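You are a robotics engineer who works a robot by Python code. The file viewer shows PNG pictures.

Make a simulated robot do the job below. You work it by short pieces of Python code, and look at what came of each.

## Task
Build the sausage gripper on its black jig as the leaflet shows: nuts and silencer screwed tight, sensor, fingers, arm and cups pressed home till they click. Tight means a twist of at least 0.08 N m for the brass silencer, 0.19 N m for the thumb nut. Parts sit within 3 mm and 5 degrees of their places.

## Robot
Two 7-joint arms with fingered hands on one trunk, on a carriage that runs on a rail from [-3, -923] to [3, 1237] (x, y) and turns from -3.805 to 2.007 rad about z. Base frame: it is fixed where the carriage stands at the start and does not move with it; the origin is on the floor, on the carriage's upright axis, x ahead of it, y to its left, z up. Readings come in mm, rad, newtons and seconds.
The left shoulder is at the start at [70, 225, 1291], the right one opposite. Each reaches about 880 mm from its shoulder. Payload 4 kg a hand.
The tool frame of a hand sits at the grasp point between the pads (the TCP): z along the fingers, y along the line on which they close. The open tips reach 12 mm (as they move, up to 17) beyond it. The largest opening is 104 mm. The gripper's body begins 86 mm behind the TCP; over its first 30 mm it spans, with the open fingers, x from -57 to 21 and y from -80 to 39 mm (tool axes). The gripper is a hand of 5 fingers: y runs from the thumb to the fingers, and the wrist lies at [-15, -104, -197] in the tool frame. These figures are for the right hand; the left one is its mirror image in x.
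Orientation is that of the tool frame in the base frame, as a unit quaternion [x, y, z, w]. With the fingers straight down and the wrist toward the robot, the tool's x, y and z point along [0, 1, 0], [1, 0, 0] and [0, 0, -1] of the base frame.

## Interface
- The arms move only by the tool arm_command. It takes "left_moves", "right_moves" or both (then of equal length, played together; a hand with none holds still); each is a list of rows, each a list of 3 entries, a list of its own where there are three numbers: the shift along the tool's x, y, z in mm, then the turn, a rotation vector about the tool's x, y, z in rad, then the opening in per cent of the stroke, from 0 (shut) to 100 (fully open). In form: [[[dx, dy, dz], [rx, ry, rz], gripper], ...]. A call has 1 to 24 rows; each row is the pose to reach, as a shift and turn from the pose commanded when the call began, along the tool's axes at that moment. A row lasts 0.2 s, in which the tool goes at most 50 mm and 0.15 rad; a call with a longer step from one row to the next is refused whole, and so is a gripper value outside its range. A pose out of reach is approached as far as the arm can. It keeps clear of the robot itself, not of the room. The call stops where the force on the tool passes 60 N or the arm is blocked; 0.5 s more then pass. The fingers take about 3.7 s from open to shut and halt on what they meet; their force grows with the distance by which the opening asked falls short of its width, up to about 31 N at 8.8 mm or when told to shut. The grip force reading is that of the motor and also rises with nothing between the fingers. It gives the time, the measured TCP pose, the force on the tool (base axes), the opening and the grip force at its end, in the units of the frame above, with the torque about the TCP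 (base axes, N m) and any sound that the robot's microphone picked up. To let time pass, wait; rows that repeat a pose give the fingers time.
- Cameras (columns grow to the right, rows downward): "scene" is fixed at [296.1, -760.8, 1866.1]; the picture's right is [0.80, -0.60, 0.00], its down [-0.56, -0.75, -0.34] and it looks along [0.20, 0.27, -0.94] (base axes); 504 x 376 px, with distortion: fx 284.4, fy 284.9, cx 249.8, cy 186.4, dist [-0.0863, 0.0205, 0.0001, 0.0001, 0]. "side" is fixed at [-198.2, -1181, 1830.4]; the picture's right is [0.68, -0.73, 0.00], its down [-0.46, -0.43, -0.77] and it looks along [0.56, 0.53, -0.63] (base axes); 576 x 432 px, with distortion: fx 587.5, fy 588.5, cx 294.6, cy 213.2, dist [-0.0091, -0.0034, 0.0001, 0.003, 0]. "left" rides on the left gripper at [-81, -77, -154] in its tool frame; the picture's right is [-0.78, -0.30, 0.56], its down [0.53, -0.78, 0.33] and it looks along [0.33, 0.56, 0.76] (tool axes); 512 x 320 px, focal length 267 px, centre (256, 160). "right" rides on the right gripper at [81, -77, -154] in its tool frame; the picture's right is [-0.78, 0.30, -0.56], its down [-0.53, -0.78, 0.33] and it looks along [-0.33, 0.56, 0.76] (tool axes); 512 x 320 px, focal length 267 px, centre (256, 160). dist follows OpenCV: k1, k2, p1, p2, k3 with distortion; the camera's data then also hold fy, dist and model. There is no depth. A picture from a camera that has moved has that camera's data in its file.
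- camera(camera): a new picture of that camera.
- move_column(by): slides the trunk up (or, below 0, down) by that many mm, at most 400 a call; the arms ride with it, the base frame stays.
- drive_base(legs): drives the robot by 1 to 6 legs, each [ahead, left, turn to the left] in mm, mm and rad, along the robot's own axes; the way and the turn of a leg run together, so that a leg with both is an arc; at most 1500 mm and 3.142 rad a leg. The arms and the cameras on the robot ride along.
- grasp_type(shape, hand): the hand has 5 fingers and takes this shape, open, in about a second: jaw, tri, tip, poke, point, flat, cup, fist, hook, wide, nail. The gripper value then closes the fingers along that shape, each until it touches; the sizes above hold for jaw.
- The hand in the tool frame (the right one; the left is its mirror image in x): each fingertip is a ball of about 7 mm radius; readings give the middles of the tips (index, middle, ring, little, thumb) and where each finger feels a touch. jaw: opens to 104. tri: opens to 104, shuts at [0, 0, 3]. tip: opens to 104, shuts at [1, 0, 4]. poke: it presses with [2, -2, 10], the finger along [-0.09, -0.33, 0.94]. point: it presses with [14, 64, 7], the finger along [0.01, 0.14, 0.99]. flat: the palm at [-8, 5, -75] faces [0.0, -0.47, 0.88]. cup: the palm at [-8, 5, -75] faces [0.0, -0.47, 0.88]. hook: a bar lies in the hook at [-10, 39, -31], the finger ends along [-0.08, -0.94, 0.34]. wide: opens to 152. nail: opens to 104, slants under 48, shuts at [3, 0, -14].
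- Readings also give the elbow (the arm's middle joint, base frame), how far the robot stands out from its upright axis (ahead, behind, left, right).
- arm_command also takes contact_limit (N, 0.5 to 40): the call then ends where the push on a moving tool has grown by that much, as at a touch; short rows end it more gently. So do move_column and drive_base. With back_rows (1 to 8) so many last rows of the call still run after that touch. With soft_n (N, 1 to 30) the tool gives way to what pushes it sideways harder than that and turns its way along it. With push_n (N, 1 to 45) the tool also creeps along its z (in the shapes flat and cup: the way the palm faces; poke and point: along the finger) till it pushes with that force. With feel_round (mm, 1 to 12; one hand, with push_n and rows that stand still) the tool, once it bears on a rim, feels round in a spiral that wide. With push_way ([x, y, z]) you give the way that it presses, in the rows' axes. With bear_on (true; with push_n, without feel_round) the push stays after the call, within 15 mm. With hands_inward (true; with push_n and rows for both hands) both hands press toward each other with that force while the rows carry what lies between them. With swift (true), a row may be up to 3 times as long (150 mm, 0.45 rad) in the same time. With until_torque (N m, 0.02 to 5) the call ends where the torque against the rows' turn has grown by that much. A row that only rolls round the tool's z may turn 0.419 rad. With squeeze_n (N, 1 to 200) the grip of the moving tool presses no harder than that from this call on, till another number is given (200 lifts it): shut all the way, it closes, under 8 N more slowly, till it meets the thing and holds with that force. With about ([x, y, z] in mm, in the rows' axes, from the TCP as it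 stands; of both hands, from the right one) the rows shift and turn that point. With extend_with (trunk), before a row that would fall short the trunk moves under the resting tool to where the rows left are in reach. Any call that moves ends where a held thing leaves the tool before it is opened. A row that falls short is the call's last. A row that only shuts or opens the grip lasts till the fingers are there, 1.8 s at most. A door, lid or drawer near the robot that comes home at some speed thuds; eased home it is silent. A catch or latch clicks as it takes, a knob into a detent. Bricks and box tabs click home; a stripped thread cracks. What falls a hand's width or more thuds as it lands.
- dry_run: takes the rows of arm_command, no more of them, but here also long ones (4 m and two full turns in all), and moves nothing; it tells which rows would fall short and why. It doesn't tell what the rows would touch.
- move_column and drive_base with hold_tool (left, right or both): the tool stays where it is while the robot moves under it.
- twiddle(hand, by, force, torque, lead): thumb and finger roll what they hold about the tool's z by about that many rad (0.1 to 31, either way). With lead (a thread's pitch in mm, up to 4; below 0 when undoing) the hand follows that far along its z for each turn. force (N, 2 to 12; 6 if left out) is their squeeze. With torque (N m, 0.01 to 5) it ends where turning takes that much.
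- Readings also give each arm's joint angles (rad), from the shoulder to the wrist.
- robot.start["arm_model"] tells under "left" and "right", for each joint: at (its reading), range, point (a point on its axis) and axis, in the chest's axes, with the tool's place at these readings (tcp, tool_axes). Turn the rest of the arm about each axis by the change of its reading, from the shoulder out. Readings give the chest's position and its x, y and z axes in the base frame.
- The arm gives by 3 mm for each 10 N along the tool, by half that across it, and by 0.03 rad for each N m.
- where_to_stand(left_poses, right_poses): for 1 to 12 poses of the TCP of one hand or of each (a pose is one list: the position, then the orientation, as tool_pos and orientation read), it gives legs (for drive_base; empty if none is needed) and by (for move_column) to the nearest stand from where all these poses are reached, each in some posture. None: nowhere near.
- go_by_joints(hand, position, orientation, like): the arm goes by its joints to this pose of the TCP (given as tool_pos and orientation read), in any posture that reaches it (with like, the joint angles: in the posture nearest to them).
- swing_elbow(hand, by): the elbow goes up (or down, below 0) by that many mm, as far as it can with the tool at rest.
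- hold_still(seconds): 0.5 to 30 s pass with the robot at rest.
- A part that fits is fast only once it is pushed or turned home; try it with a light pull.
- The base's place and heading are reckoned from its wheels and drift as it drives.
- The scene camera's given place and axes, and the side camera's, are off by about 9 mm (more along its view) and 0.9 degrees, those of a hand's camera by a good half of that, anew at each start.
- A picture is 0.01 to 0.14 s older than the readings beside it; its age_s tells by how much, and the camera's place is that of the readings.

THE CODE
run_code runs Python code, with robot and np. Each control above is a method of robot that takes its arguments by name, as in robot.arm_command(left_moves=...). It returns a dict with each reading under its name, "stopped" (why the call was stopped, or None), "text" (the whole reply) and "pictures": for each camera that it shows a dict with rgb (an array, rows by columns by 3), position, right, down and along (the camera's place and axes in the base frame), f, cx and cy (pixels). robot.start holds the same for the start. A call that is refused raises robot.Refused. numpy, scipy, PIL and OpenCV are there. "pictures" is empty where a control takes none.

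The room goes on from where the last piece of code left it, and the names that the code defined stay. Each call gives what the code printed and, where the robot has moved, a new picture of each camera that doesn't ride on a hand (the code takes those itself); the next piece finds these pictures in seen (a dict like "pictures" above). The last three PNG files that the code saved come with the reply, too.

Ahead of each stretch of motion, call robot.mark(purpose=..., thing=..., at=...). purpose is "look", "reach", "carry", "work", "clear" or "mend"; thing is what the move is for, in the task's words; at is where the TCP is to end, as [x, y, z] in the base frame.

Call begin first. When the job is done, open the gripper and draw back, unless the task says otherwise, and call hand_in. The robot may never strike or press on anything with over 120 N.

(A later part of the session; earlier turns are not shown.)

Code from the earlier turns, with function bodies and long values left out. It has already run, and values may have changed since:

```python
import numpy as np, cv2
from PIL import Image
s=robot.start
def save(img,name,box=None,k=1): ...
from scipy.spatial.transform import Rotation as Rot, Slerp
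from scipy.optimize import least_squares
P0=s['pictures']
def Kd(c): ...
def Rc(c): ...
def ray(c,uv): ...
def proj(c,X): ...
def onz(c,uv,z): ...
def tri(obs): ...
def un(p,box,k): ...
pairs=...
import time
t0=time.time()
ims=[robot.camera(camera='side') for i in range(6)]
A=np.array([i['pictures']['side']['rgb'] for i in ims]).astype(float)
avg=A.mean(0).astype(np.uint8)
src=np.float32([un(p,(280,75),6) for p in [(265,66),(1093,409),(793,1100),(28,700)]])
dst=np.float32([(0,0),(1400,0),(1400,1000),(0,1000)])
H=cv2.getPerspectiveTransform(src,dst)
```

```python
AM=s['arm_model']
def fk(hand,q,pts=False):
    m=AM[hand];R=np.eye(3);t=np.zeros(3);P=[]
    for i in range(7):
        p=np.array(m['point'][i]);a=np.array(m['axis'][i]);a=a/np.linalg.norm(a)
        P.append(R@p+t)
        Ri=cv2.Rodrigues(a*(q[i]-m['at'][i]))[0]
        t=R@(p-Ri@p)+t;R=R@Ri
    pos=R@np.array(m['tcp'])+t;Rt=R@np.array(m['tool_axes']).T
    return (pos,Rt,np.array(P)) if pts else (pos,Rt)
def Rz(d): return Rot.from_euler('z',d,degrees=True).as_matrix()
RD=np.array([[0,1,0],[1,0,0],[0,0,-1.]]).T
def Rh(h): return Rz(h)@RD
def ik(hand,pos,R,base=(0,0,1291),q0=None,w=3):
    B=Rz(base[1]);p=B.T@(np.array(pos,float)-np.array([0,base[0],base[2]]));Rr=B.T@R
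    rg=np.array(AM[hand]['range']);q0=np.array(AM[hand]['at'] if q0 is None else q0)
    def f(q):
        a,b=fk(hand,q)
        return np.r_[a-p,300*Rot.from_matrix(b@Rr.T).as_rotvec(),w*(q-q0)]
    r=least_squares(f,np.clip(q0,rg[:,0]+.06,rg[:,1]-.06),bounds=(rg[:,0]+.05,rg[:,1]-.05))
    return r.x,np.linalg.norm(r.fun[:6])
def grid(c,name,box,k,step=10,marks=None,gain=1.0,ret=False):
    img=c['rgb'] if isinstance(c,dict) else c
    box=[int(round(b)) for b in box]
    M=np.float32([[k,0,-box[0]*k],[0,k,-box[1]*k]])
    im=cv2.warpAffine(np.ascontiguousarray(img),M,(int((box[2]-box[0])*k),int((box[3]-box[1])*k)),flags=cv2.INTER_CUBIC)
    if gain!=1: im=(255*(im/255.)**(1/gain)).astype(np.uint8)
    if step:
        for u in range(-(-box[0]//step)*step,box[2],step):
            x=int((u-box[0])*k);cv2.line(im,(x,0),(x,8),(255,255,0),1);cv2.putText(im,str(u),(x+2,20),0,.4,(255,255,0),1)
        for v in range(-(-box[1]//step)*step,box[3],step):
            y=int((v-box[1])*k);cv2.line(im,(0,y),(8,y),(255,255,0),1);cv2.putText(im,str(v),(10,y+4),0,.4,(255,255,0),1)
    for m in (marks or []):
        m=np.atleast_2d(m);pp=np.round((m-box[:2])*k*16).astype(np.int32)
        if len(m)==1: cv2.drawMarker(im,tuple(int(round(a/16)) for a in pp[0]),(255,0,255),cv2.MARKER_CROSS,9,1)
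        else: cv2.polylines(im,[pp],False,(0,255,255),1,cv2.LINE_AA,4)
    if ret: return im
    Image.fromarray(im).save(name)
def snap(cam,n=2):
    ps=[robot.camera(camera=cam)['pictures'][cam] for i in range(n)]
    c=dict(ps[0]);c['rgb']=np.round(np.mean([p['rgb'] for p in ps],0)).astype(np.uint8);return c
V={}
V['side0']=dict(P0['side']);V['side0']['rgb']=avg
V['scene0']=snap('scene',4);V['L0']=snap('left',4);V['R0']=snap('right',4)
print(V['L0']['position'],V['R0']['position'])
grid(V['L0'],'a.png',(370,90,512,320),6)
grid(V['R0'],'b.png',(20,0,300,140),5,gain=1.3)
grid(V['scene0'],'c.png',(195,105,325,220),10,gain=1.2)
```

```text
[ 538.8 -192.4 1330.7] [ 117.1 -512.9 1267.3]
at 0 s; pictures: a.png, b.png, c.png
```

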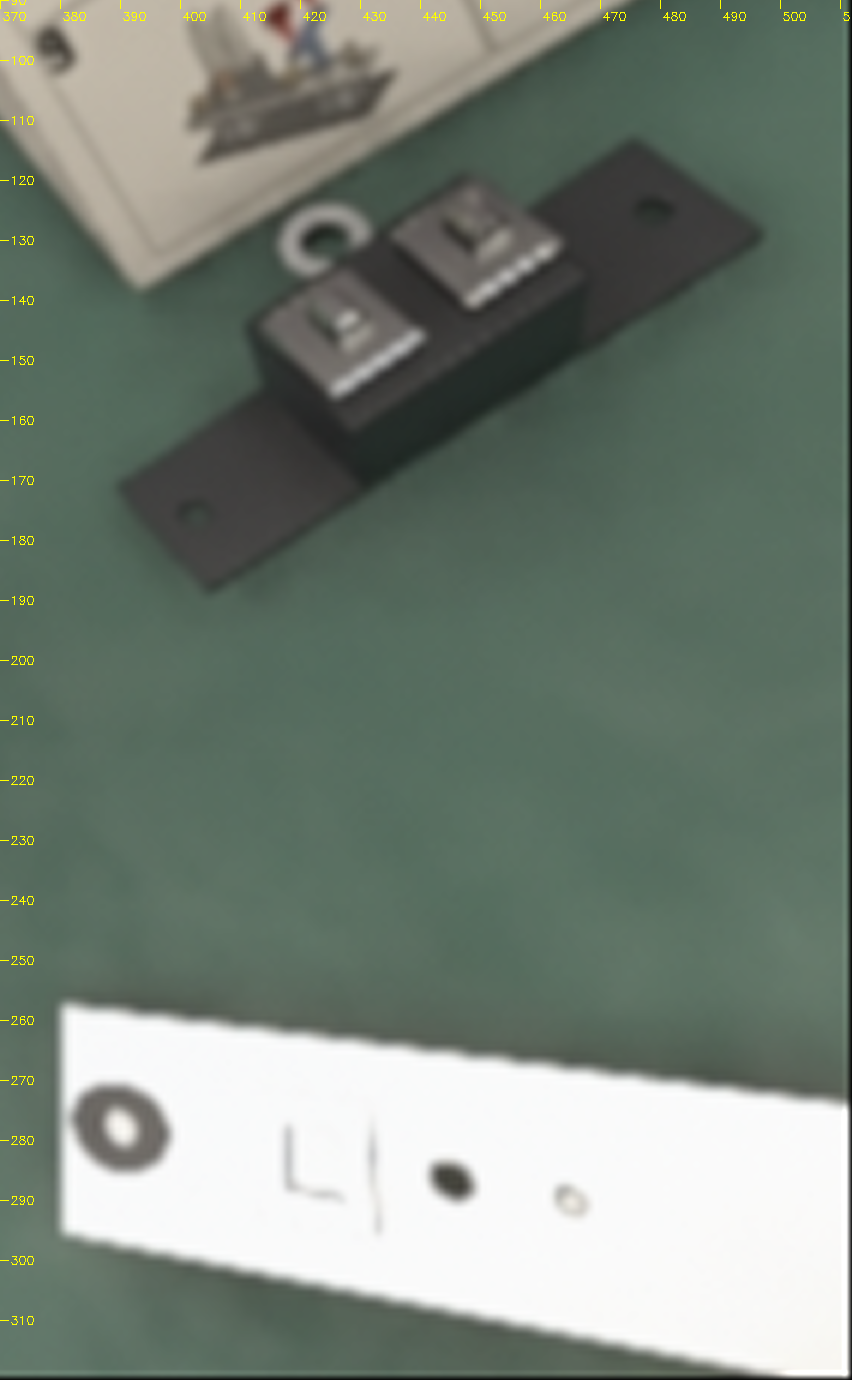

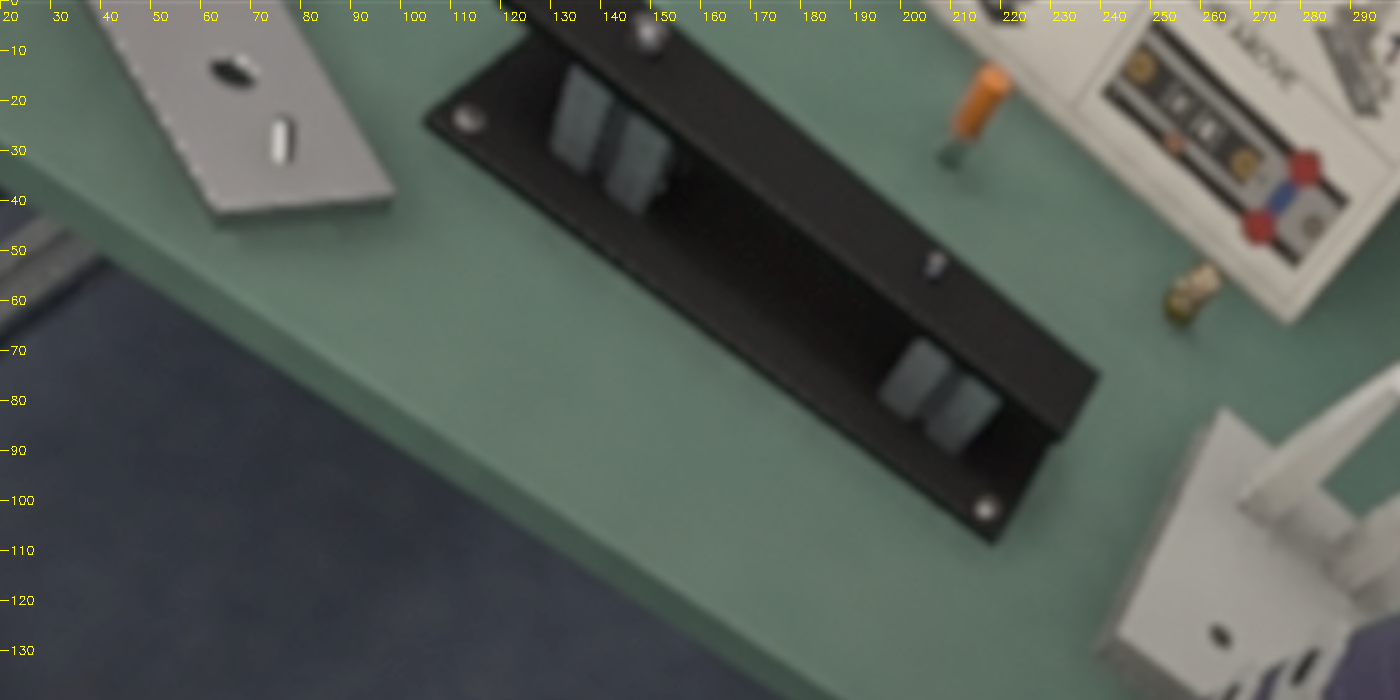

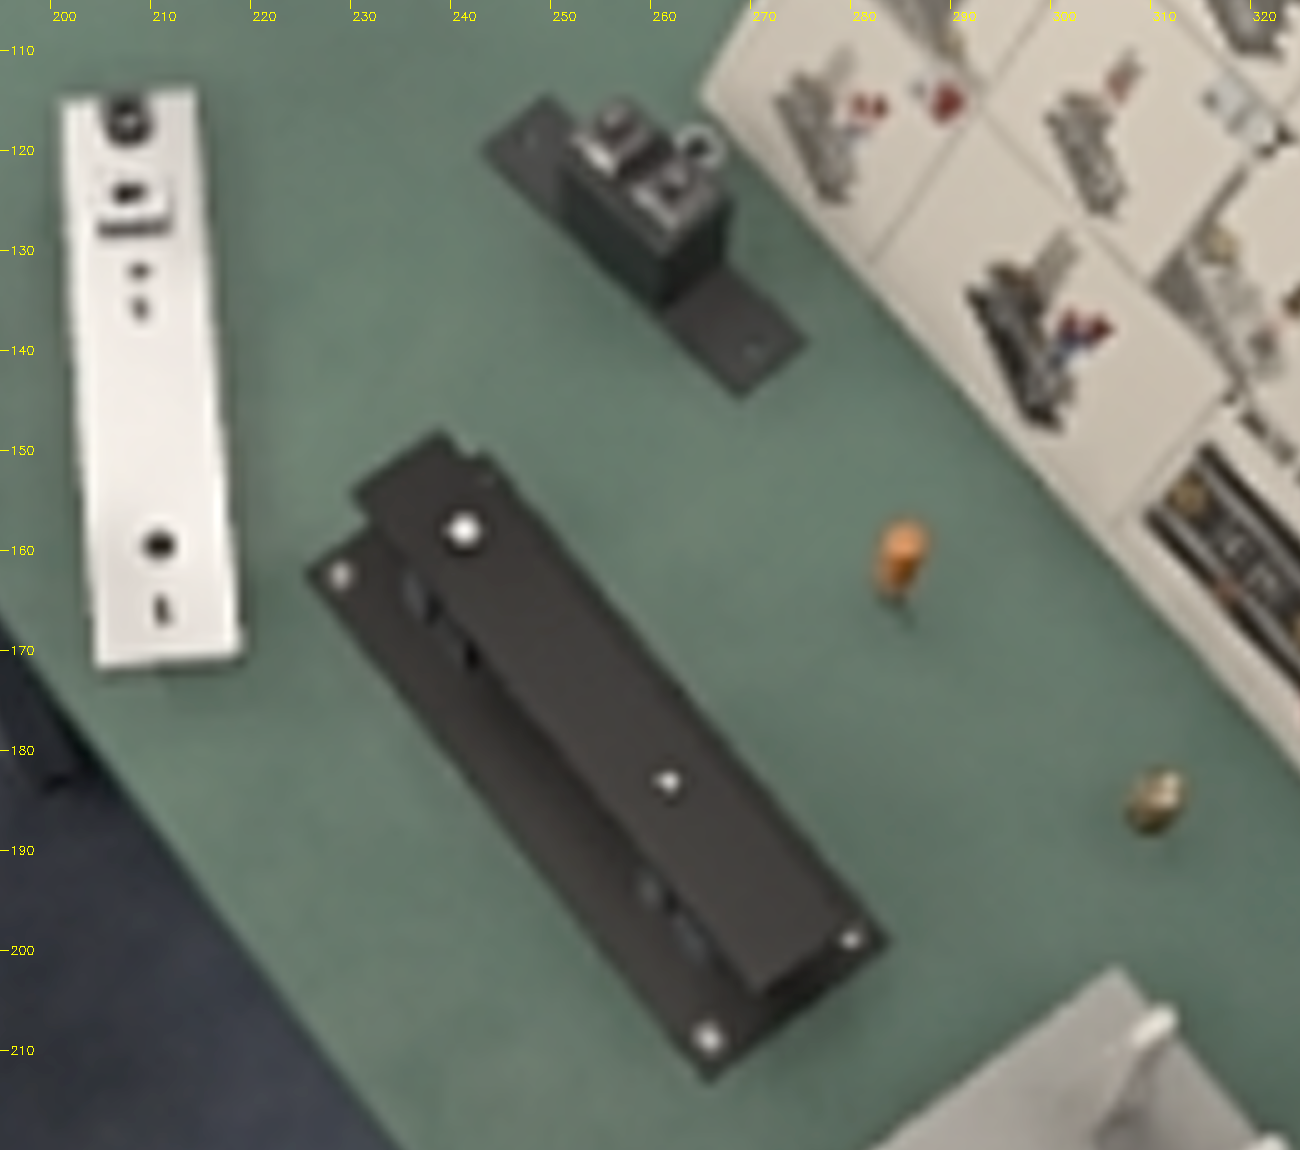

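```python
OBS={}
META={'side0':('side',0),'scene0':('scene',0),'L0':('left',0),'R0':('right',0)}
def add(view,box,k,d,sig=0.4):
    for n,p in d.items(): OBS.setdefault(view,{})[n]=(p[0]/k+box[0],p[1]/k+box[1],p[2] if len(p)>2 else sig)
add('L0',(370,90),6,{'leaf_bl':(140,293),'m_h1':(195,511),'m_h2':(654,209),'m_nl':(208,591),'m_fl':(116,487),'m_nr':(766,234),'m_fr':(633,137),'p_fl':(61,1234),'p_fr':(61,1002),'p_hs':(452,1181),'p_boss':(121,1127),'m_ring':(324,240)})
add('R0',(20,0),5,{'p_nl':(216,212),'p_nr':(397,194),'p_hb':(235,71),'j_s_nl':(469,117,.7),'j_s_nr':(987,508,.7),'jb_nl':(423,119),'jt_fr':(1101,374),'jt_nr':(1064,434,.8),'leaf_br':(1289,326),'t_fl':(1225,407),'t_nl':(1116,634),'t_h1':(1220,636)})
add('scene0',(195,105),10,{'p_fl':(60,100),'p_fr':(194,89),'p_nl':(96,668),'p_nr':(242,655),'p_hb':(159,545),'p_hs':(140,271),'p_boss':(128,119),'m_nl':(480,150),'m_fl':(547,93),'m_nr':(740,400),'m_fr':(808,341),'m_h2':(754,347),'m_h1':(530,141),'m_ring':(699,148),'leaf_bl':(698,92),'jb_nl':(304,570),'j_s_nl':(340,575),'j_s_nr':(709,1039),'j_s_fr':(851,938),'jb_nr':(709,1084),'jb_fr':(891,941),'jt_nl':(351,491),'jt_fl':(439,428),'jt_nr':(762,991),'t_fl':(1116,965)})
o=-.5+.5/8
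add('side0',(180+o,170+o),8,{'p_fl':(87,230),'p_fr':(246,204),'p_boss':(171,210),'m_nl':(600,222),'m_fl':(675,166),'m_nr':(968,402),'m_fr':(1041,342),'m_h1':(663,203),'m_h2':(974,353),'jb_nl':(465,619),'jb_nr':(1085,1040),'jb_fr':(1286,874),'jt_nl':(519,464),'jt_fl':(619,396),'jt_nr':(1127,856),'jt_fr':(1229,778),'j_s_nl':(511,612,.7),'j_s_nr':(1077,990,.7),'j_s_fr':(1231,864,.7)})
for n,m in [('t_nl','tray_nl'),('t_nr','tray_nr'),('t_h1','trayhole1'),('t_h2','trayhole2'),('nut1','nut1'),('nut2','nut2'),('leaf_br','leaf_br'),('cup1','cup1'),('cup2','cup2')]:
    OBS['side0'][n]=(*un(pairs[m][0],(170,170),4),.5);OBS['scene0'][n]=(*un(pairs[m][1],(180,40),5),.5)
OBS['side0']['leaf_tl']=(*un((265,66),(280,75),6),.5);OBS['side0']['leaf_tr']=(*un((1093,409),(280,75),6),.5)
OBS['scene0']['leaf_tl']=(*un((611,61),(180,40),5),.5);OBS['scene0']['leaf_tr']=(*un((1047,476),(180,40),5),.5)
CAL={k:np.zeros(6) for k in ['side','scene','left','right']}
EP={0:np.zeros(3)}   # epoch: reported base frame -> working frame (dx,dy,dyaw) 
REF=[0]
VC={};PT={}
def cam(view,cal=None,ep=None,vc=None):
    cal=cal or CAL;ep=ep or EP;vc=VC if vc is None else vc
    c=dict(V[view]);n,e=META[view];R=Rc(c);U,_,Wt=np.linalg.svd(R);R=U@Wt
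    x=cal[n];pos=c['position']+R@x[:3];R=R@cv2.Rodrigues(x[3:]/1000)[0]
    if n in('left','right'):
        if view in vc:
            d=vc[view];pos=pos+d[:3];R=cv2.Rodrigues(d[3:]/1000)[0]@R
        d=ep[e];Q=cv2.Rodrigues(np.array([0,0,d[2]/1000]))[0];c0=np.array([0,-300.,0]);pos=Q@(pos-c0)+c0+[d[0],d[1],0];R=Q@R
    c['position']=pos;c['right'],c['down'],c['along']=R.T;return c
SAMEZ=[['p_fl','p_fr','p_nl','p_nr','p_hb','p_hs'],['m_nl','m_fl','m_nr','m_fr','m_h1','m_h2'],['jb_nl','jb_nr','jb_fr'],['jt_nl','jt_fl','jt_nr','jt_fr'],['j_s_nl','j_s_nr','j_s_fr'],['t_fl','t_nl','t_nr','t_h1','t_h2'],['nut1','nut2'],['leaf_bl','leaf_br'],['leaf_tl','leaf_tr'],['cup1','cup2']]
def ba(verbose=True,vs=(.3,1.0)):
    cnt={}
    for v in OBS:
        for n in OBS[v]: cnt.setdefault(n,[]).append(v)
    names=[n for n in cnt if len(cnt[n])>1]
    for n in names:
        if n not in PT: PT[n]=tri([(cam(v),OBS[v][n][:2]) for v in cnt[n]])[0]
    cs=list(CAL);es=[e for e in EP if e!=REF[0]];hv=[v for v in OBS if META[v][0] in('left','right')]
    x0=np.concatenate([CAL[c] for c in cs]+[EP[e] for e in es]+[VC.get(v,np.zeros(6)) for v in hv]+[PT[n] for n in names])
    def unp(x):
        i=0;cal={};ep={REF[0]:np.zeros(3)};vc={};pt={}
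        for c in cs: cal[c]=x[i:i+6];i+=6
        for e in es: ep[e]=x[i:i+3];i+=3
        for v in hv: vc[v]=x[i:i+6];i+=6
        for n in names: pt[n]=x[i:i+3];i+=3
        return cal,ep,vc,pt
    def f(x,rep=False):
        cal,ep,vc,pt=unp(x);r=[]
        for v in OBS:
            ns=[n for n in OBS[v] if n in pt]
            if not ns: continue
            ob=np.array([OBS[v][n] for n in ns]);e=proj(cam(v,cal,ep,vc),[pt[n] for n in ns])-ob[:,:2]
            z=(e/ob[:,2:]).ravel();r.append(z/(1+(z/2.5)**2)**.25)
            if rep: print(v,'rms %.2f'%np.sqrt((e**2).mean()),[(n,a.round(1)) for n,a in zip(ns,e) if np.abs(a).max()>1])
        for c in cs: r.append(cal[c]/(np.array([6,6,12,10,10,10]) if c in('side','scene') else np.array([3,3,5,6,6,6])))
        for e in es: r.append(ep[e]/[5,10,10])
        for v in hv: r.append(vc[v]/np.repeat(vs,3))
        for g in SAMEZ:
            z=np.array([pt[n][2] for n in g if n in pt])
            if len(z)>1:r.append((z-z.mean())/.2)
        return np.concatenate(r)
    r=least_squares(f,x0,max_nfev=15)
    cal,ep,vc,pt=unp(r.x);CAL.update(cal);EP.update(ep);VC.update(vc);PT.update(pt)
    if verbose: f(r.x,True);print(CAL,EP)
ba()
for n in PT: print(n,PT[n].round(1),end='; ')
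```

```text
L0 rms 0.11 []
R0 rms 0.18 []
scene0 rms 0.18 []
side0 rms 0.18 []
{'side': array([ 0.149, -2.023,  2.542, -1.243,  1.425,  7.538]), 'scene': array([ 0.94 ,  1.038,  6.795, -5.662,  4.559,  7.769]), 'left': array([-0.437,  1.239,  3.494,  0.305, -1.382,  3.549]), 'right': array([ 1.782,  0.62 , -1.959,  4.967,  3.57 , -3.941])} {0: array([0., 0., 0.])}
leaf_bl [ 772.3 -243.2  817.9]; m_h1 [ 703.6 -217.9  817.8]; m_h2 [ 716.2 -354.8  817.8]; m_nl [ 681.8 -208.2  817.7]; m_fl [ 721.8 -204.4  817.7]; m_nr [ 696.5 -368.5  817.7]; m_fr [ 736.8 -364.8  817.7]; p_fl [550.3 -85.4 825.5]; p_fr [ 599.8 -115.2  825.5]; p_hs [ 531.1 -174.4  825.5]; p_boss [ 566.6 -115.1  839.5]; m_ring [ 739.6 -283.4  857.5]; p_nl [ 416.5 -312.1  825.5]; p_nr [ 466.3 -341.1  825.5]; p_hb [ 468.5 -282.3  825.5]; j_s_nl [ 517.4 -336.4  824.2]; j_s_nr [ 516.5 -575.1  824.2]; jb_nl [ 507.8 -325.   819.3]; jt_fr [ 575.  -581.5  872.1]; jt_nr [ 531.5 -580.6  872.1]; leaf_br [ 774.  -670.4  817.9]; t_fl [ 653.8 -648.9  838.4]; t_nl [ 490.5 -648.6  838.4]; t_h1 [ 526.5 -693.4  838.4]; j_s_fr [ 584.6 -576.4  824.2]; jb_nr [ 506.8 -587.2  819.3]; jb_fr [ 597.2 -587.   819.3]; jt_nl [ 531.3 -329.7  872.1]; jt_fl [ 575.1 -329.   872.1]; t_nr [ 490.8 -940.5  838.4]; t_h2 [ 525.7 -766.   838.4]; nut1 [ 554.7 -819.6  853.2]; nut2 [ 543.7 -872.7  853.2]; cup1 [ 611.9 -795.   874.7]; cup2 [ 612.1 -853.7  874.7]; leaf_tl [ 925.4 -245.  1081.5]; leaf_tr [ 925.3 -669.8 1081.5];
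at 0 s; pictures: none, as the robot has not moved
```

```python
def seqcheck(hand,seq,base,verbose=False):
    q=None;out=[]
    for n,p,h in seq:
        q,e=ik(hand,p,Rh(h),base,q)
        _,_,Pj=fk(hand,q,True)
        out.append((n,e,q.copy()))
        if verbose: print(n,round(e,1),q.round(2),'elbow',(Rz(base[1])@Pj[3]+[0,base[0],base[2]]).round())
    return out
seqR=[('w',(450,-400,1000),70),('plate',(512,-207,825),149.5),('w',(520,-330,950),75),('plate_j',(553,-458,880),0),
('mod',(710,-286,850),5),('w',(620,-330,960),90),('mod_j',(553,-410,910),180),('w',(620,-330,960),90),('modb',(710,-286,850),95),('w',(620,-330,960),0),('modb_j',(553,-410,910),-90),('modc',(710,-286,850),-85),
('sens',(694,-470,860),0),('sil',(711,-605,840),0),('arm',(615,-915,920),0),('arm90',(615,-915,920),90),('f90',(615,-735,920),90),('f0',(615,-735,920),0),('f-90',(615,-735,920),-90),('fj-90',(553,-425,1000),-90)]
for base in [(-300,0,1291),(-300,30,1291),(-260,45,1291)]:
    print(base);seqcheck('right',seqR,base,True)
```

```text
(-300, 0, 1291)
w 0.1 [ 0.34  0.15 -0.17  2.07  0.8  -1.89 -0.61] elbow [ 202. -571.  980.]
plate 3.1 [ 1.01 -0.35 -0.75  0.25  1.04 -1.6  -2.15] elbow [ 344. -395. 1137.]
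w 0.1 [ 0.43 -0.15 -0.12  1.69  0.51 -1.81 -0.94] elbow [ 228. -472.  994.]
plate_j 0.1 [ 0.18 -0.3   0.1   1.82 -0.23 -1.32 -0.17] elbow [ 149. -425.  975.]
mod 0.2 [ 0.75 -0.35 -0.06  0.76 -0.36 -0.93  0.26] elbow [ 302. -407. 1072.]
w 0.1 [ 0.81 -0.16 -0.03  1.07  0.56 -1.76 -1.29] elbow [ 327. -470. 1075.]
mod_j 0.2 [ 1.17  0.14 -1.29  0.75  1.51 -1.96 -2.51] elbow [ 384. -554. 1163.]
w 0.1 [ 1.03  0.27 -0.93  1.07  1.43 -1.33 -1.01] elbow [ 362. -600. 1131.]
modb 48.3 [ 1.17 -0.15 -0.89  0.12  1.48 -1.13 -1.65] elbow [ 383. -459. 1173.]
w 0.1 [ 0.56 -0.1  -0.44  1.55 -0.13 -1.52  0.44] elbow [ 264. -482. 1014.]
modb_j 13.9 [ 0.5  -0.35 -0.2   1.31 -0.89 -1.96  1.61] elbow [ 239. -404. 1021.]
modc 69.1 [ 1.17 -0.35 -1.46  0.23  0.69 -1.49  2.19] elbow [ 359. -389. 1172.]
sens 0.1 [ 1.25  0.49 -1.76  1.18  0.78 -0.76  1.13] elbow [ 362. -668. 1189.]
sil 0.1 [ 1.21  0.63 -1.75  0.98  1.06 -0.53  0.73] elbow [ 337. -709. 1187.]
arm 0.2 [ 1.04  1.09 -1.26  0.81  1.8  -0.69 -0.48] elbow [ 224. -817. 1207.]
arm90 84.8 [ 1.25  0.76 -1.21  0.12  1.9  -1.6  -2.27] elbow [ 319. -745. 1215.]
f90 3.2 [ 1.25  0.55 -1.2   0.12  1.91 -1.62 -2.08] elbow [ 357. -686. 1202.]
f0 116.3 [ 1.23  0.51 -1.27  0.08  1.82 -0.94 -0.66] elbow [ 361. -674. 1194.]
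f-90 0.2 [ 1.12  0.76 -1.33  1.2   0.72 -1.67  2.03] elbow [ 307. -744. 1182.]
fj-90 0.1 [ 1.5   0.29 -1.76  1.46  1.28 -1.96  2.73] elbow [ 401. -602. 1265.]
(-300, 30, 1291)
w 0.1 [-0.4   0.72  0.49  2.41  1.2  -1.47 -0.36] elbow [ 220. -700. 1054.]
plate 0.1 [ 0.49  0.31 -0.36  1.27  1.07 -1.81 -1.75] elbow [ 370. -460. 1013.]
w 0.1 [ 0.12  0.15  0.39  2.1   0.72 -1.88 -0.82] elbow [ 251. -481.  960.]
plate_j 0.1 [ 0.   -0.19  0.68  2.15 -0.02 -1.39 -0.22] elbow [ 160. -406.  955.]
mod 0.1 [ 0.45 -0.16  0.48  1.45 -0.33 -1.14 -0.02] elbow [ 292. -338.  996.]
w 0.1 [ 0.44  0.25  0.39  1.63  0.76 -1.96 -1.14] elbow [ 355. -461. 1003.]
mod_j 0.2 [ 0.65  0.93 -0.73  1.44  1.57 -1.96 -2.23] elbow [ 428. -618. 1129.]
w 0.1 [ 0.41  0.91 -0.29  1.63  1.44 -1.33 -0.83] elbow [ 394. -638. 1102.]
modb 0.1 [ 0.73  0.58 -0.45  0.87  1.35 -1.29 -1.33] elbow [ 441. -513. 1088.]
w 0.1 [ 0.23  0.14  0.14  2.02 -0.13 -1.66  0.34] elbow [ 281. -454.  968.]
modb_j 0.1 [ 0.33 -0.25  0.38  1.82 -1.1  -1.96  1.33] elbow [ 243. -329.  984.]
modc 0.2 [ 0.86 -0.12  0.42  0.73 -1.02 -1.68  1.81] elbow [ 388. -297. 1083.]
sens 0.1 [ 0.09  0.43  0.3   1.65  0.22 -1.23  0.29] elbow [ 287. -564.  987.]
sil 0.0 [ 0.    0.58  0.49  1.42  0.49 -1.06  0.03] elbow [ 287. -619. 1012.]
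arm 0.1 [-0.25  0.87  1.2   0.96  0.95 -1.21 -0.74] elbow [ 272. -718. 1091.]
arm90 65.7 [ 0.44  1.25  0.76  0.12  0.76 -1.76 -2.42] elbow [ 382. -717. 1213.]
f90 0.1 [ 0.18  0.92  0.79  0.84  1.04 -1.96 -1.92] elbow [ 354. -677. 1101.]
f0 0.1 [ 0.28  0.34  1.29  1.65  0.28 -1.59 -0.75] elbow [ 319. -527.  990.]
f-90 0.1 [ 0.47  0.21  1.04  1.59 -0.84 -1.57  0.82] elbow [ 356. -457. 1003.]
fj-90 0.0 [ 0.53 -0.35  0.49  1.96 -1.35 -1.95  1.02] elbow [ 273. -277. 1022.]
(-260, 45, 1291)
w 0.0 [-0.78  0.38  1.12  2.41  1.41 -1.53 -0.66] elbow [ 160. -621. 1066.]
plate 0.1 [ 0.11  0.51  0.07  1.56  1.14 -1.86 -1.75] elbow [ 363. -451.  998.]
w 0.1 [-0.12  0.2   0.9   2.19  0.93 -1.93 -0.9 ] elbow [ 246. -447.  961.]
plate_j 0.1 [-0.04 -0.15  1.2   2.19  0.24 -1.44 -0.39] elbow [ 180. -350.  952.]
mod 0.0 [ 0.36 -0.06  0.87  1.68 -0.18 -1.22 -0.23] elbow [ 297. -273.  977.]
w 0.1 [ 0.09  0.48  0.77  1.76  1.03 -1.96 -1.12] elbow [ 358. -460.  998.]
mod_j 0.1 [-0.25  1.11  0.17  1.61  1.57 -1.96 -2.32] elbow [ 412. -598. 1141.]
w 0.1 [-0.19  0.76  0.62  1.76  1.35 -1.61 -0.97] elbow [ 359. -561. 1053.]
modb 0.1 [ 0.24  0.71  0.28  1.13  1.2  -1.49 -1.37] elbow [ 424. -472. 1048.]
w 0.1 [ 0.14  0.01  0.75  2.2  -0.09 -1.66 -0.03] elbow [ 266. -338.  957.]
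modb_j 0.1 [ 0.25 -0.15  0.78  2.03 -1.   -1.91  1.15] elbow [ 252. -276.  966.]
modc 0.1 [ 0.62  0.02  0.69  1.2  -1.03 -1.7   1.53] elbow [ 370. -233. 1024.]
sens 0.1 [-0.15  0.36  0.86  1.72  0.34 -1.23  0.03] elbow [ 279. -487.  979.]
sil 0.0 [-0.23  0.51  1.07  1.38  0.61 -1.09 -0.26] elbow [ 298. -538. 1009.]
arm 0.8 [-0.73  1.04  1.8   0.29  1.13 -1.12 -1.18] elbow [ 348. -659. 1178.]
arm90 106.6 [-0.76  1.21  1.62  0.12  1.08 -1.72 -2.52] elbow [ 389. -649. 1219.]
f90 5.3 [-0.23  1.26  1.34  0.08  0.9  -1.83 -2.38] elbow [ 431. -613. 1206.]
f0 120.1 [-0.4   1.19  1.55  0.08  1.04 -1.19 -1.14] elbow [ 408. -627. 1192.]
f-90 0.1 [ 0.03  0.48  1.31  1.54 -0.46 -1.64  0.91] elbow [ 342. -482.  998.]
fj-90 0.1 [ 0.46 -0.11  0.84  2.16 -1.22 -1.96  0.82] elbow [ 306. -238.  992.]
at 0 s; pictures: none, as the robot has not moved
```

```python
S=dict(s);LOG=[]
def upd(r,show=True,hand='right'):
    for k,v in r.items():
        if k!='pictures': S[k]=v
    LOG.append({k:v for k,v in r.items() if k!='pictures'})
    if show:
        skip=('left_' if hand=='right' else 'right_' if hand=='left' else '###','stands','chest axes','trunk','robot x',hand+'_shape',hand+'_elbow')
        print(' | '.join(l.replace(hand+'_','') for l in r['text'].split('\n') if not l.startswith(skip)))
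    return r
def pose(hand='right'): return np.array(S[hand+'_tool_pos'],float),Rot.from_quat(S[hand+'_orientation']).as_matrix()
robot.mark(purpose='reach',thing='base plate',at=[450,-736,1112])
r=robot.drive_base(legs=[[0,-300,0],[0,0,0.485]])
upd(r,False);print(r['text']);print(r['pictures'].keys())
```

```text
time: 3.6
left_tool_pos: [594.7, -111.8, 1176.4]
left_orientation: [0.516, 0.856, 0.0, 0.0]
left_force: [0.1, 0.7, 0.6]
left_moment: [0.0, 0.01, 0.02]
left_opening: 103.7
left_grip_force: 0.1
left_shape: jaw
left_fingertips: [[-6.3, 58.0, 2.8], [11.8, 59.3, 3.4], [27.9, 60.2, -0.3], [43.4, 57.4, -19.4], [0.0, -58.8, 2.2]]
left_joint angles: [1.395, -0.094, -1.056, 1.292, 0.604, -1.751, 1.061]
left_elbow: [273.7, 43.4, 1242.0]
right_tool_pos: [448.7, -736.5, 1112.4]
right_orientation: [0.516, 0.856, 0.0, -0.001]
right_force: [0.1, 0.0, -0.2]
right_moment: [0.05, 0.01, 0.0]
right_opening: 103.8
right_grip_force: 0.0
right_shape: jaw
right_fingertips: [[5.7, 57.6, 2.8], [-10.9, 58.7, 4.2], [-28.2, 59.1, -0.1], [-43.5, 57.1, -19.3], [-0.3, -59.3, 1.5]]
right_joint angles: [-0.799, 0.675, 1.573, 2.016, 1.517, -1.686, -0.454]
right_elbow: [114.5, -756.6, 1111.2]
trunk travel left (down, up): [-786.0, 154.0]
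robot x, y, heading: [-0.4, -299.7, 0.483]
stands out: [937.0, 507.0, 1610.0, 804.0]
chest position: [-0.9, -300.4, 1290.6]
chest axes: [[0.8842, 0.4671, 0.0004], [-0.4671, 0.8842, 0.0008], [0.0, -0.0009, 1.0]]
dict_keys([])
at 4 s; pictures: scene, side
```

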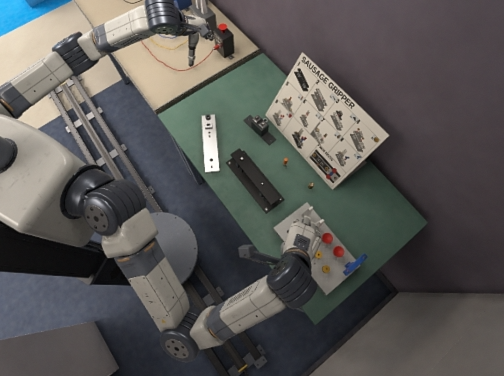

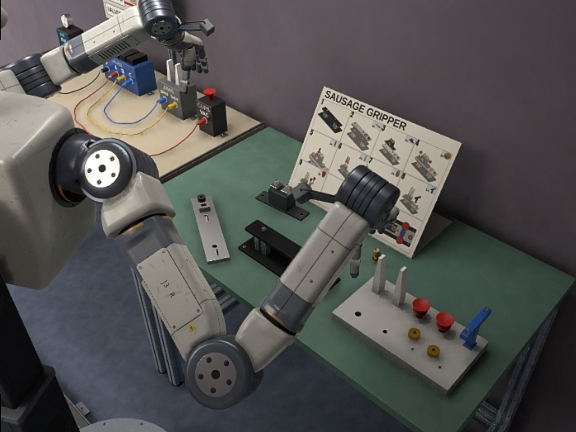

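```python
EPOCH=[1];EP[1]=np.zeros(3);REF[0]=1
TP={}
def shot(name,cam_='right',n=2):
    V[name]=snap(cam_,n);META[name]=(cam_,EPOCH[0])
    if cam_ in('left','right'): TP[name]=pose(cam_)
    return V[name]
shot('R1');shot('side1','side',3);shot('scene1','scene',3)
CMD={h:pose(h) for h in('left','right')}
GR={'left':100.,'right':100.}
from scipy.interpolate import PchipInterpolator
def toR(h): return Rh(h) if np.isscalar(h) else np.array(h)
def plan(hand,wps,n=None,v=42,w=.135,grip=None,ease=True,start=None):
    p0,R0=start or CMD[hand]
    Ps=[p0]+[np.array(a[0],float) for a in wps];Rs=[R0]+[toR(a[1]) for a in wps]
    d=[max(np.linalg.norm(Ps[i+1]-Ps[i])/v,Rot.from_matrix(Rs[i].T@Rs[i+1]).magnitude()/w,1e-3) for i in range(len(wps))]
    u=np.r_[0,np.cumsum(d)];f=PchipInterpolator(u,np.array(Ps));sl=Slerp(u,Rot.from_matrix(np.array(Rs)))
    m=n or max(1,int(np.ceil(u[-1])))
    while True:
        wt=np.ones(m)
        if ease and m>=3: wt[0]=wt[-1]=.45
        if ease and m>=7: wt[1]=wt[-2]=.85
        t=np.minimum(np.cumsum(wt)/wt.sum()*u[-1],u[-1]);pp=f(t);rr=sl(t)
        dp=np.linalg.norm(np.diff(np.vstack([p0,pp]),axis=0),axis=1).max()
        al=Rot.concatenate([Rot.from_matrix(R0),rr]);dr=(al[:-1].inv()*al[1:]).magnitude().max()
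        if n or (dp<=min(49.5,v*1.15) and dr<=min(.149,w*1.1)): break
        m+=1
    g=GR[hand] if grip is None else grip
    rows=[[(R0.T@(pp[i]-p0)).tolist(),Rot.from_matrix(R0.T@rr[i].as_matrix()).as_rotvec().tolist(),float(g)] for i in range(m)]
    return rows,(Ps[-1],Rs[-1]),g
def tilt(R):
    y=R[:,1];h=np.degrees(np.arctan2(y[1],y[0]));return round(h,2),np.degrees(Rot.from_matrix(R@Rh(h).T).as_rotvec()[:2]).round(2)
def brief(hand='right'):
    p,R=pose(hand)
    ex={k:v for k,v in LOG[-1].items() if k not in s and not k.startswith('left_' if hand=='right' else 'right_')}
    print('t',S['time'],'pos',p,'hd',*tilt(R),'F',S[hand+'_force'],'M',S[hand+'_moment'],'open',S[hand+'_opening'],'gf',S[hand+'_grip_force'],'stop',S['stopped'],ex)
def go(wps,hand='right',n=None,v=42,w=.135,grip=None,ease=True,hold=0,show=True,**kw):
    rows,end,g=plan(hand,wps,n,v,w,grip,ease);rows+= [rows[-1]]*hold
    r=robot.arm_command(**{hand+'_moves':rows},**kw);upd(r,False)
    GR[hand]=g;CMD[hand]=end
    if r['stopped'] or 'push_n' in kw or 'soft_n' in kw: CMD[hand]=(pose(hand)[0],end[1])
    if show: brief(hand)
    return r
def handcam(hand,p,R):
    v='R0' if hand=='right' else 'L0';c=dict(V[v]);p0=np.array(s[hand+'_tool_pos']);R0=Rot.from_quat(s[hand+'_orientation']).as_matrix()
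    c['position']=p+R@R0.T@(V[v]['position']-p0);c['right'],c['down'],c['along']=(R@R0.T@Rc(V[v])).T;return c
BASE=(-300,27.8,1291)
for pl,h,pt in [((400,0,1130),-35,20),((400,0,1130),-20,20),((420,30,1150),-30,15)]:
    RL=Rh(h)@Rot.from_euler('x',-pt,degrees=True).as_matrix()
    print(RL[:,2],proj(handcam('left',np.array(pl),RL),[(553,-340,880),(553,-570,880),(553,-410,1040),(508,-213,825),(710,-286,830)]).round().tolist(),ik('left',pl,RL,BASE,S['left_joint angles']))
grid(V['R1'],'a.png',(0,0,512,320),2.5,step=20)
```

```text
[ 0.28  -0.196 -0.94 ] [[403.0, 97.0], [458.0, 13.0], [391.0, -4.0], [403.0, 172.0], [336.0, 128.0]] (array([ 0.656,  0.599, -0.413,  2.107,  1.254, -1.314, -0.177]), np.float64(0.12157313500713555))
[ 0.321 -0.117 -0.94 ] [[467.0, 84.0], [575.0, -21.0], [481.0, -45.0], [444.0, 171.0], [382.0, 107.0]] (array([ 0.893,  0.868, -0.816,  2.24 ,  1.027, -1.033,  0.352]), np.float64(0.11460235894556108))
[ 0.224 -0.129 -0.966] [[434.0, 72.0], [502.0, -22.0], [436.0, -42.0], [428.0, 152.0], [357.0, 102.0]] (array([ 0.81 ,  0.606, -0.472,  2.01 ,  1.234, -1.393, -0.092]), np.float64(0.10310201011565791))
at 4 s; pictures: a.png
```

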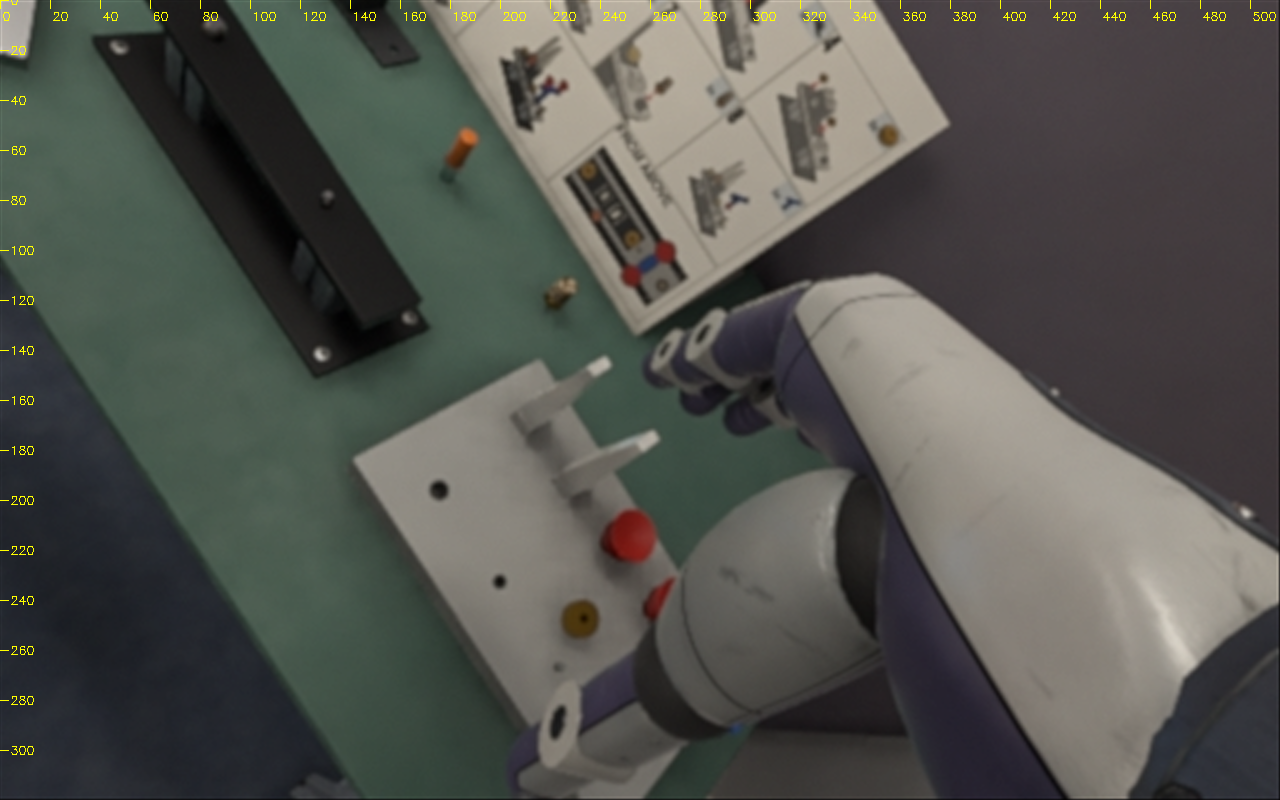

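```python
RL=Rh(-38)@Rot.from_euler('x',-30,degrees=True).as_matrix()
rl,el,_=plan('left',[((430,0,1130),RL)])
rr,er,_=plan('right',[((515,-560,1000),65)],n=len(rl),grip=85)
d=robot.dry_run(left_moves=rl,right_moves=rr);print(len(rl),d['text'])
```

```text
10 every row is in reach
left fingertips at the last pose, as now bent (base frame): [[467.0, -35.0, 1156.0], [479.0, -23.0, 1156.0], [488.0, -9.0, 1160.0], [488.0, 11.0, 1175.0], [391.0, 32.0, 1099.0]]
right fingertips at the last pose, as now bent (base frame): [[534.0, -505.0, 997.0], [550.0, -511.0, 996.0], [565.0, -518.0, 1000.0], [578.0, -526.0, 1019.0], [490.0, -613.0, 998.0]]
at 4 s; pictures: scene, side
```

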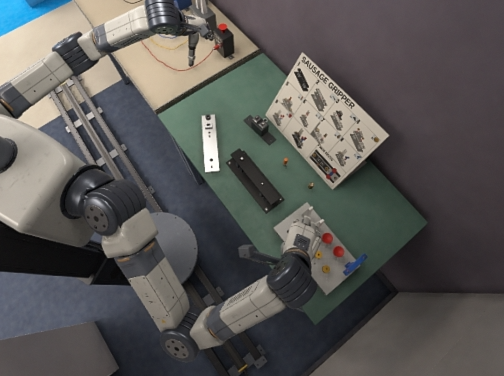

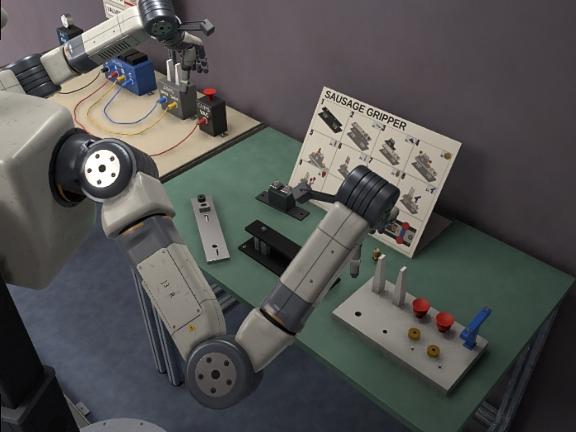

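```python
robot.mark(purpose='reach',thing='base plate',at=[512,-206,826])
r=robot.arm_command(left_moves=rl,right_moves=rr);upd(r,False);CMD['left']=el;CMD['right']=er;GR['right']=85
brief();brief('left');print(r['pictures'].keys(),S['right_fingertips'],S['right_joint angles'],S['chest position'])
shot('R2');shot('L2','left')
go([((535,-400,950),105)],grip=75);print(S['right_fingertips'],S['right_joint angles'],S['chest position'],S['right_elbow'])
shot('R3')
grid(V['R2'],'a.png',(0,0,400,320),3.5,step=20,gain=1.3)
grid(V['R3'],'b.png',(0,0,400,320),3.5,step=20,gain=1.3)
grid(V['L2'],'c.png',(256,0,512,320),4,step=20,gain=1.2)
```

```text
t 5.9 pos [ 514.2 -559.8 1000.4] hd 64.93 [-0.02 -0.11] F [-0.7, 0.3, -0.2] M [0.0, -0.03, -0.04] open 87.2 gf 0.1 stop None {"left joints allow a turn about the tool's z of": [2.967, -2.793], "right joints allow a turn about the tool's z of": [1.92, -2.793]}
t 5.9 pos [ 429.9    0.6 1128.5] hd -38.18 [-18.52 -23.43] F [0.2, 0.2, 0.5] M [-0.01, 0.01, -0.01] open 103.7 gf 0.0 stop None {"left joints allow a turn about the tool's z of": [2.967, -2.793], "right joints allow a turn about the tool's z of": [1.92, -2.793]}
dict_keys([]) [[5.8, 51.0, 3.6], [-10.4, 50.5, 3.8], [-27.3, 52.1, 0.1], [-42.7, 51.8, -15.5], [0.6, -52.3, 2.9]] [-0.602, 0.836, 0.848, 2.023, 1.508, -1.417, -0.745] [-0.6, -299.6, 1290.7]
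t 7.6 pos [ 535.1 -399.1  951.9] hd 105.06 [ 0.02 -0.11] F [-0.4, 1.0, 0.5] M [0.02, 0.04, -0.04] open 78.5 gf 0.1 stop None {"right joints allow a turn about the tool's z of": [2.967, -2.443]}
[[5.8, 46.3, 4.2], [-11.0, 46.2, 3.2], [-27.4, 47.2, 0.2], [-43.7, 47.9, -14.2], [-0.8, -46.9, 3.0]] [0.098, 1.012, -0.099, 1.826, 1.599, -1.403, -1.082] [-0.9, -300.1, 1290.7] [332.9, -700.8, 1112.1]
at 8 s; pictures: scene, side, a.png, b.png, c.png
```

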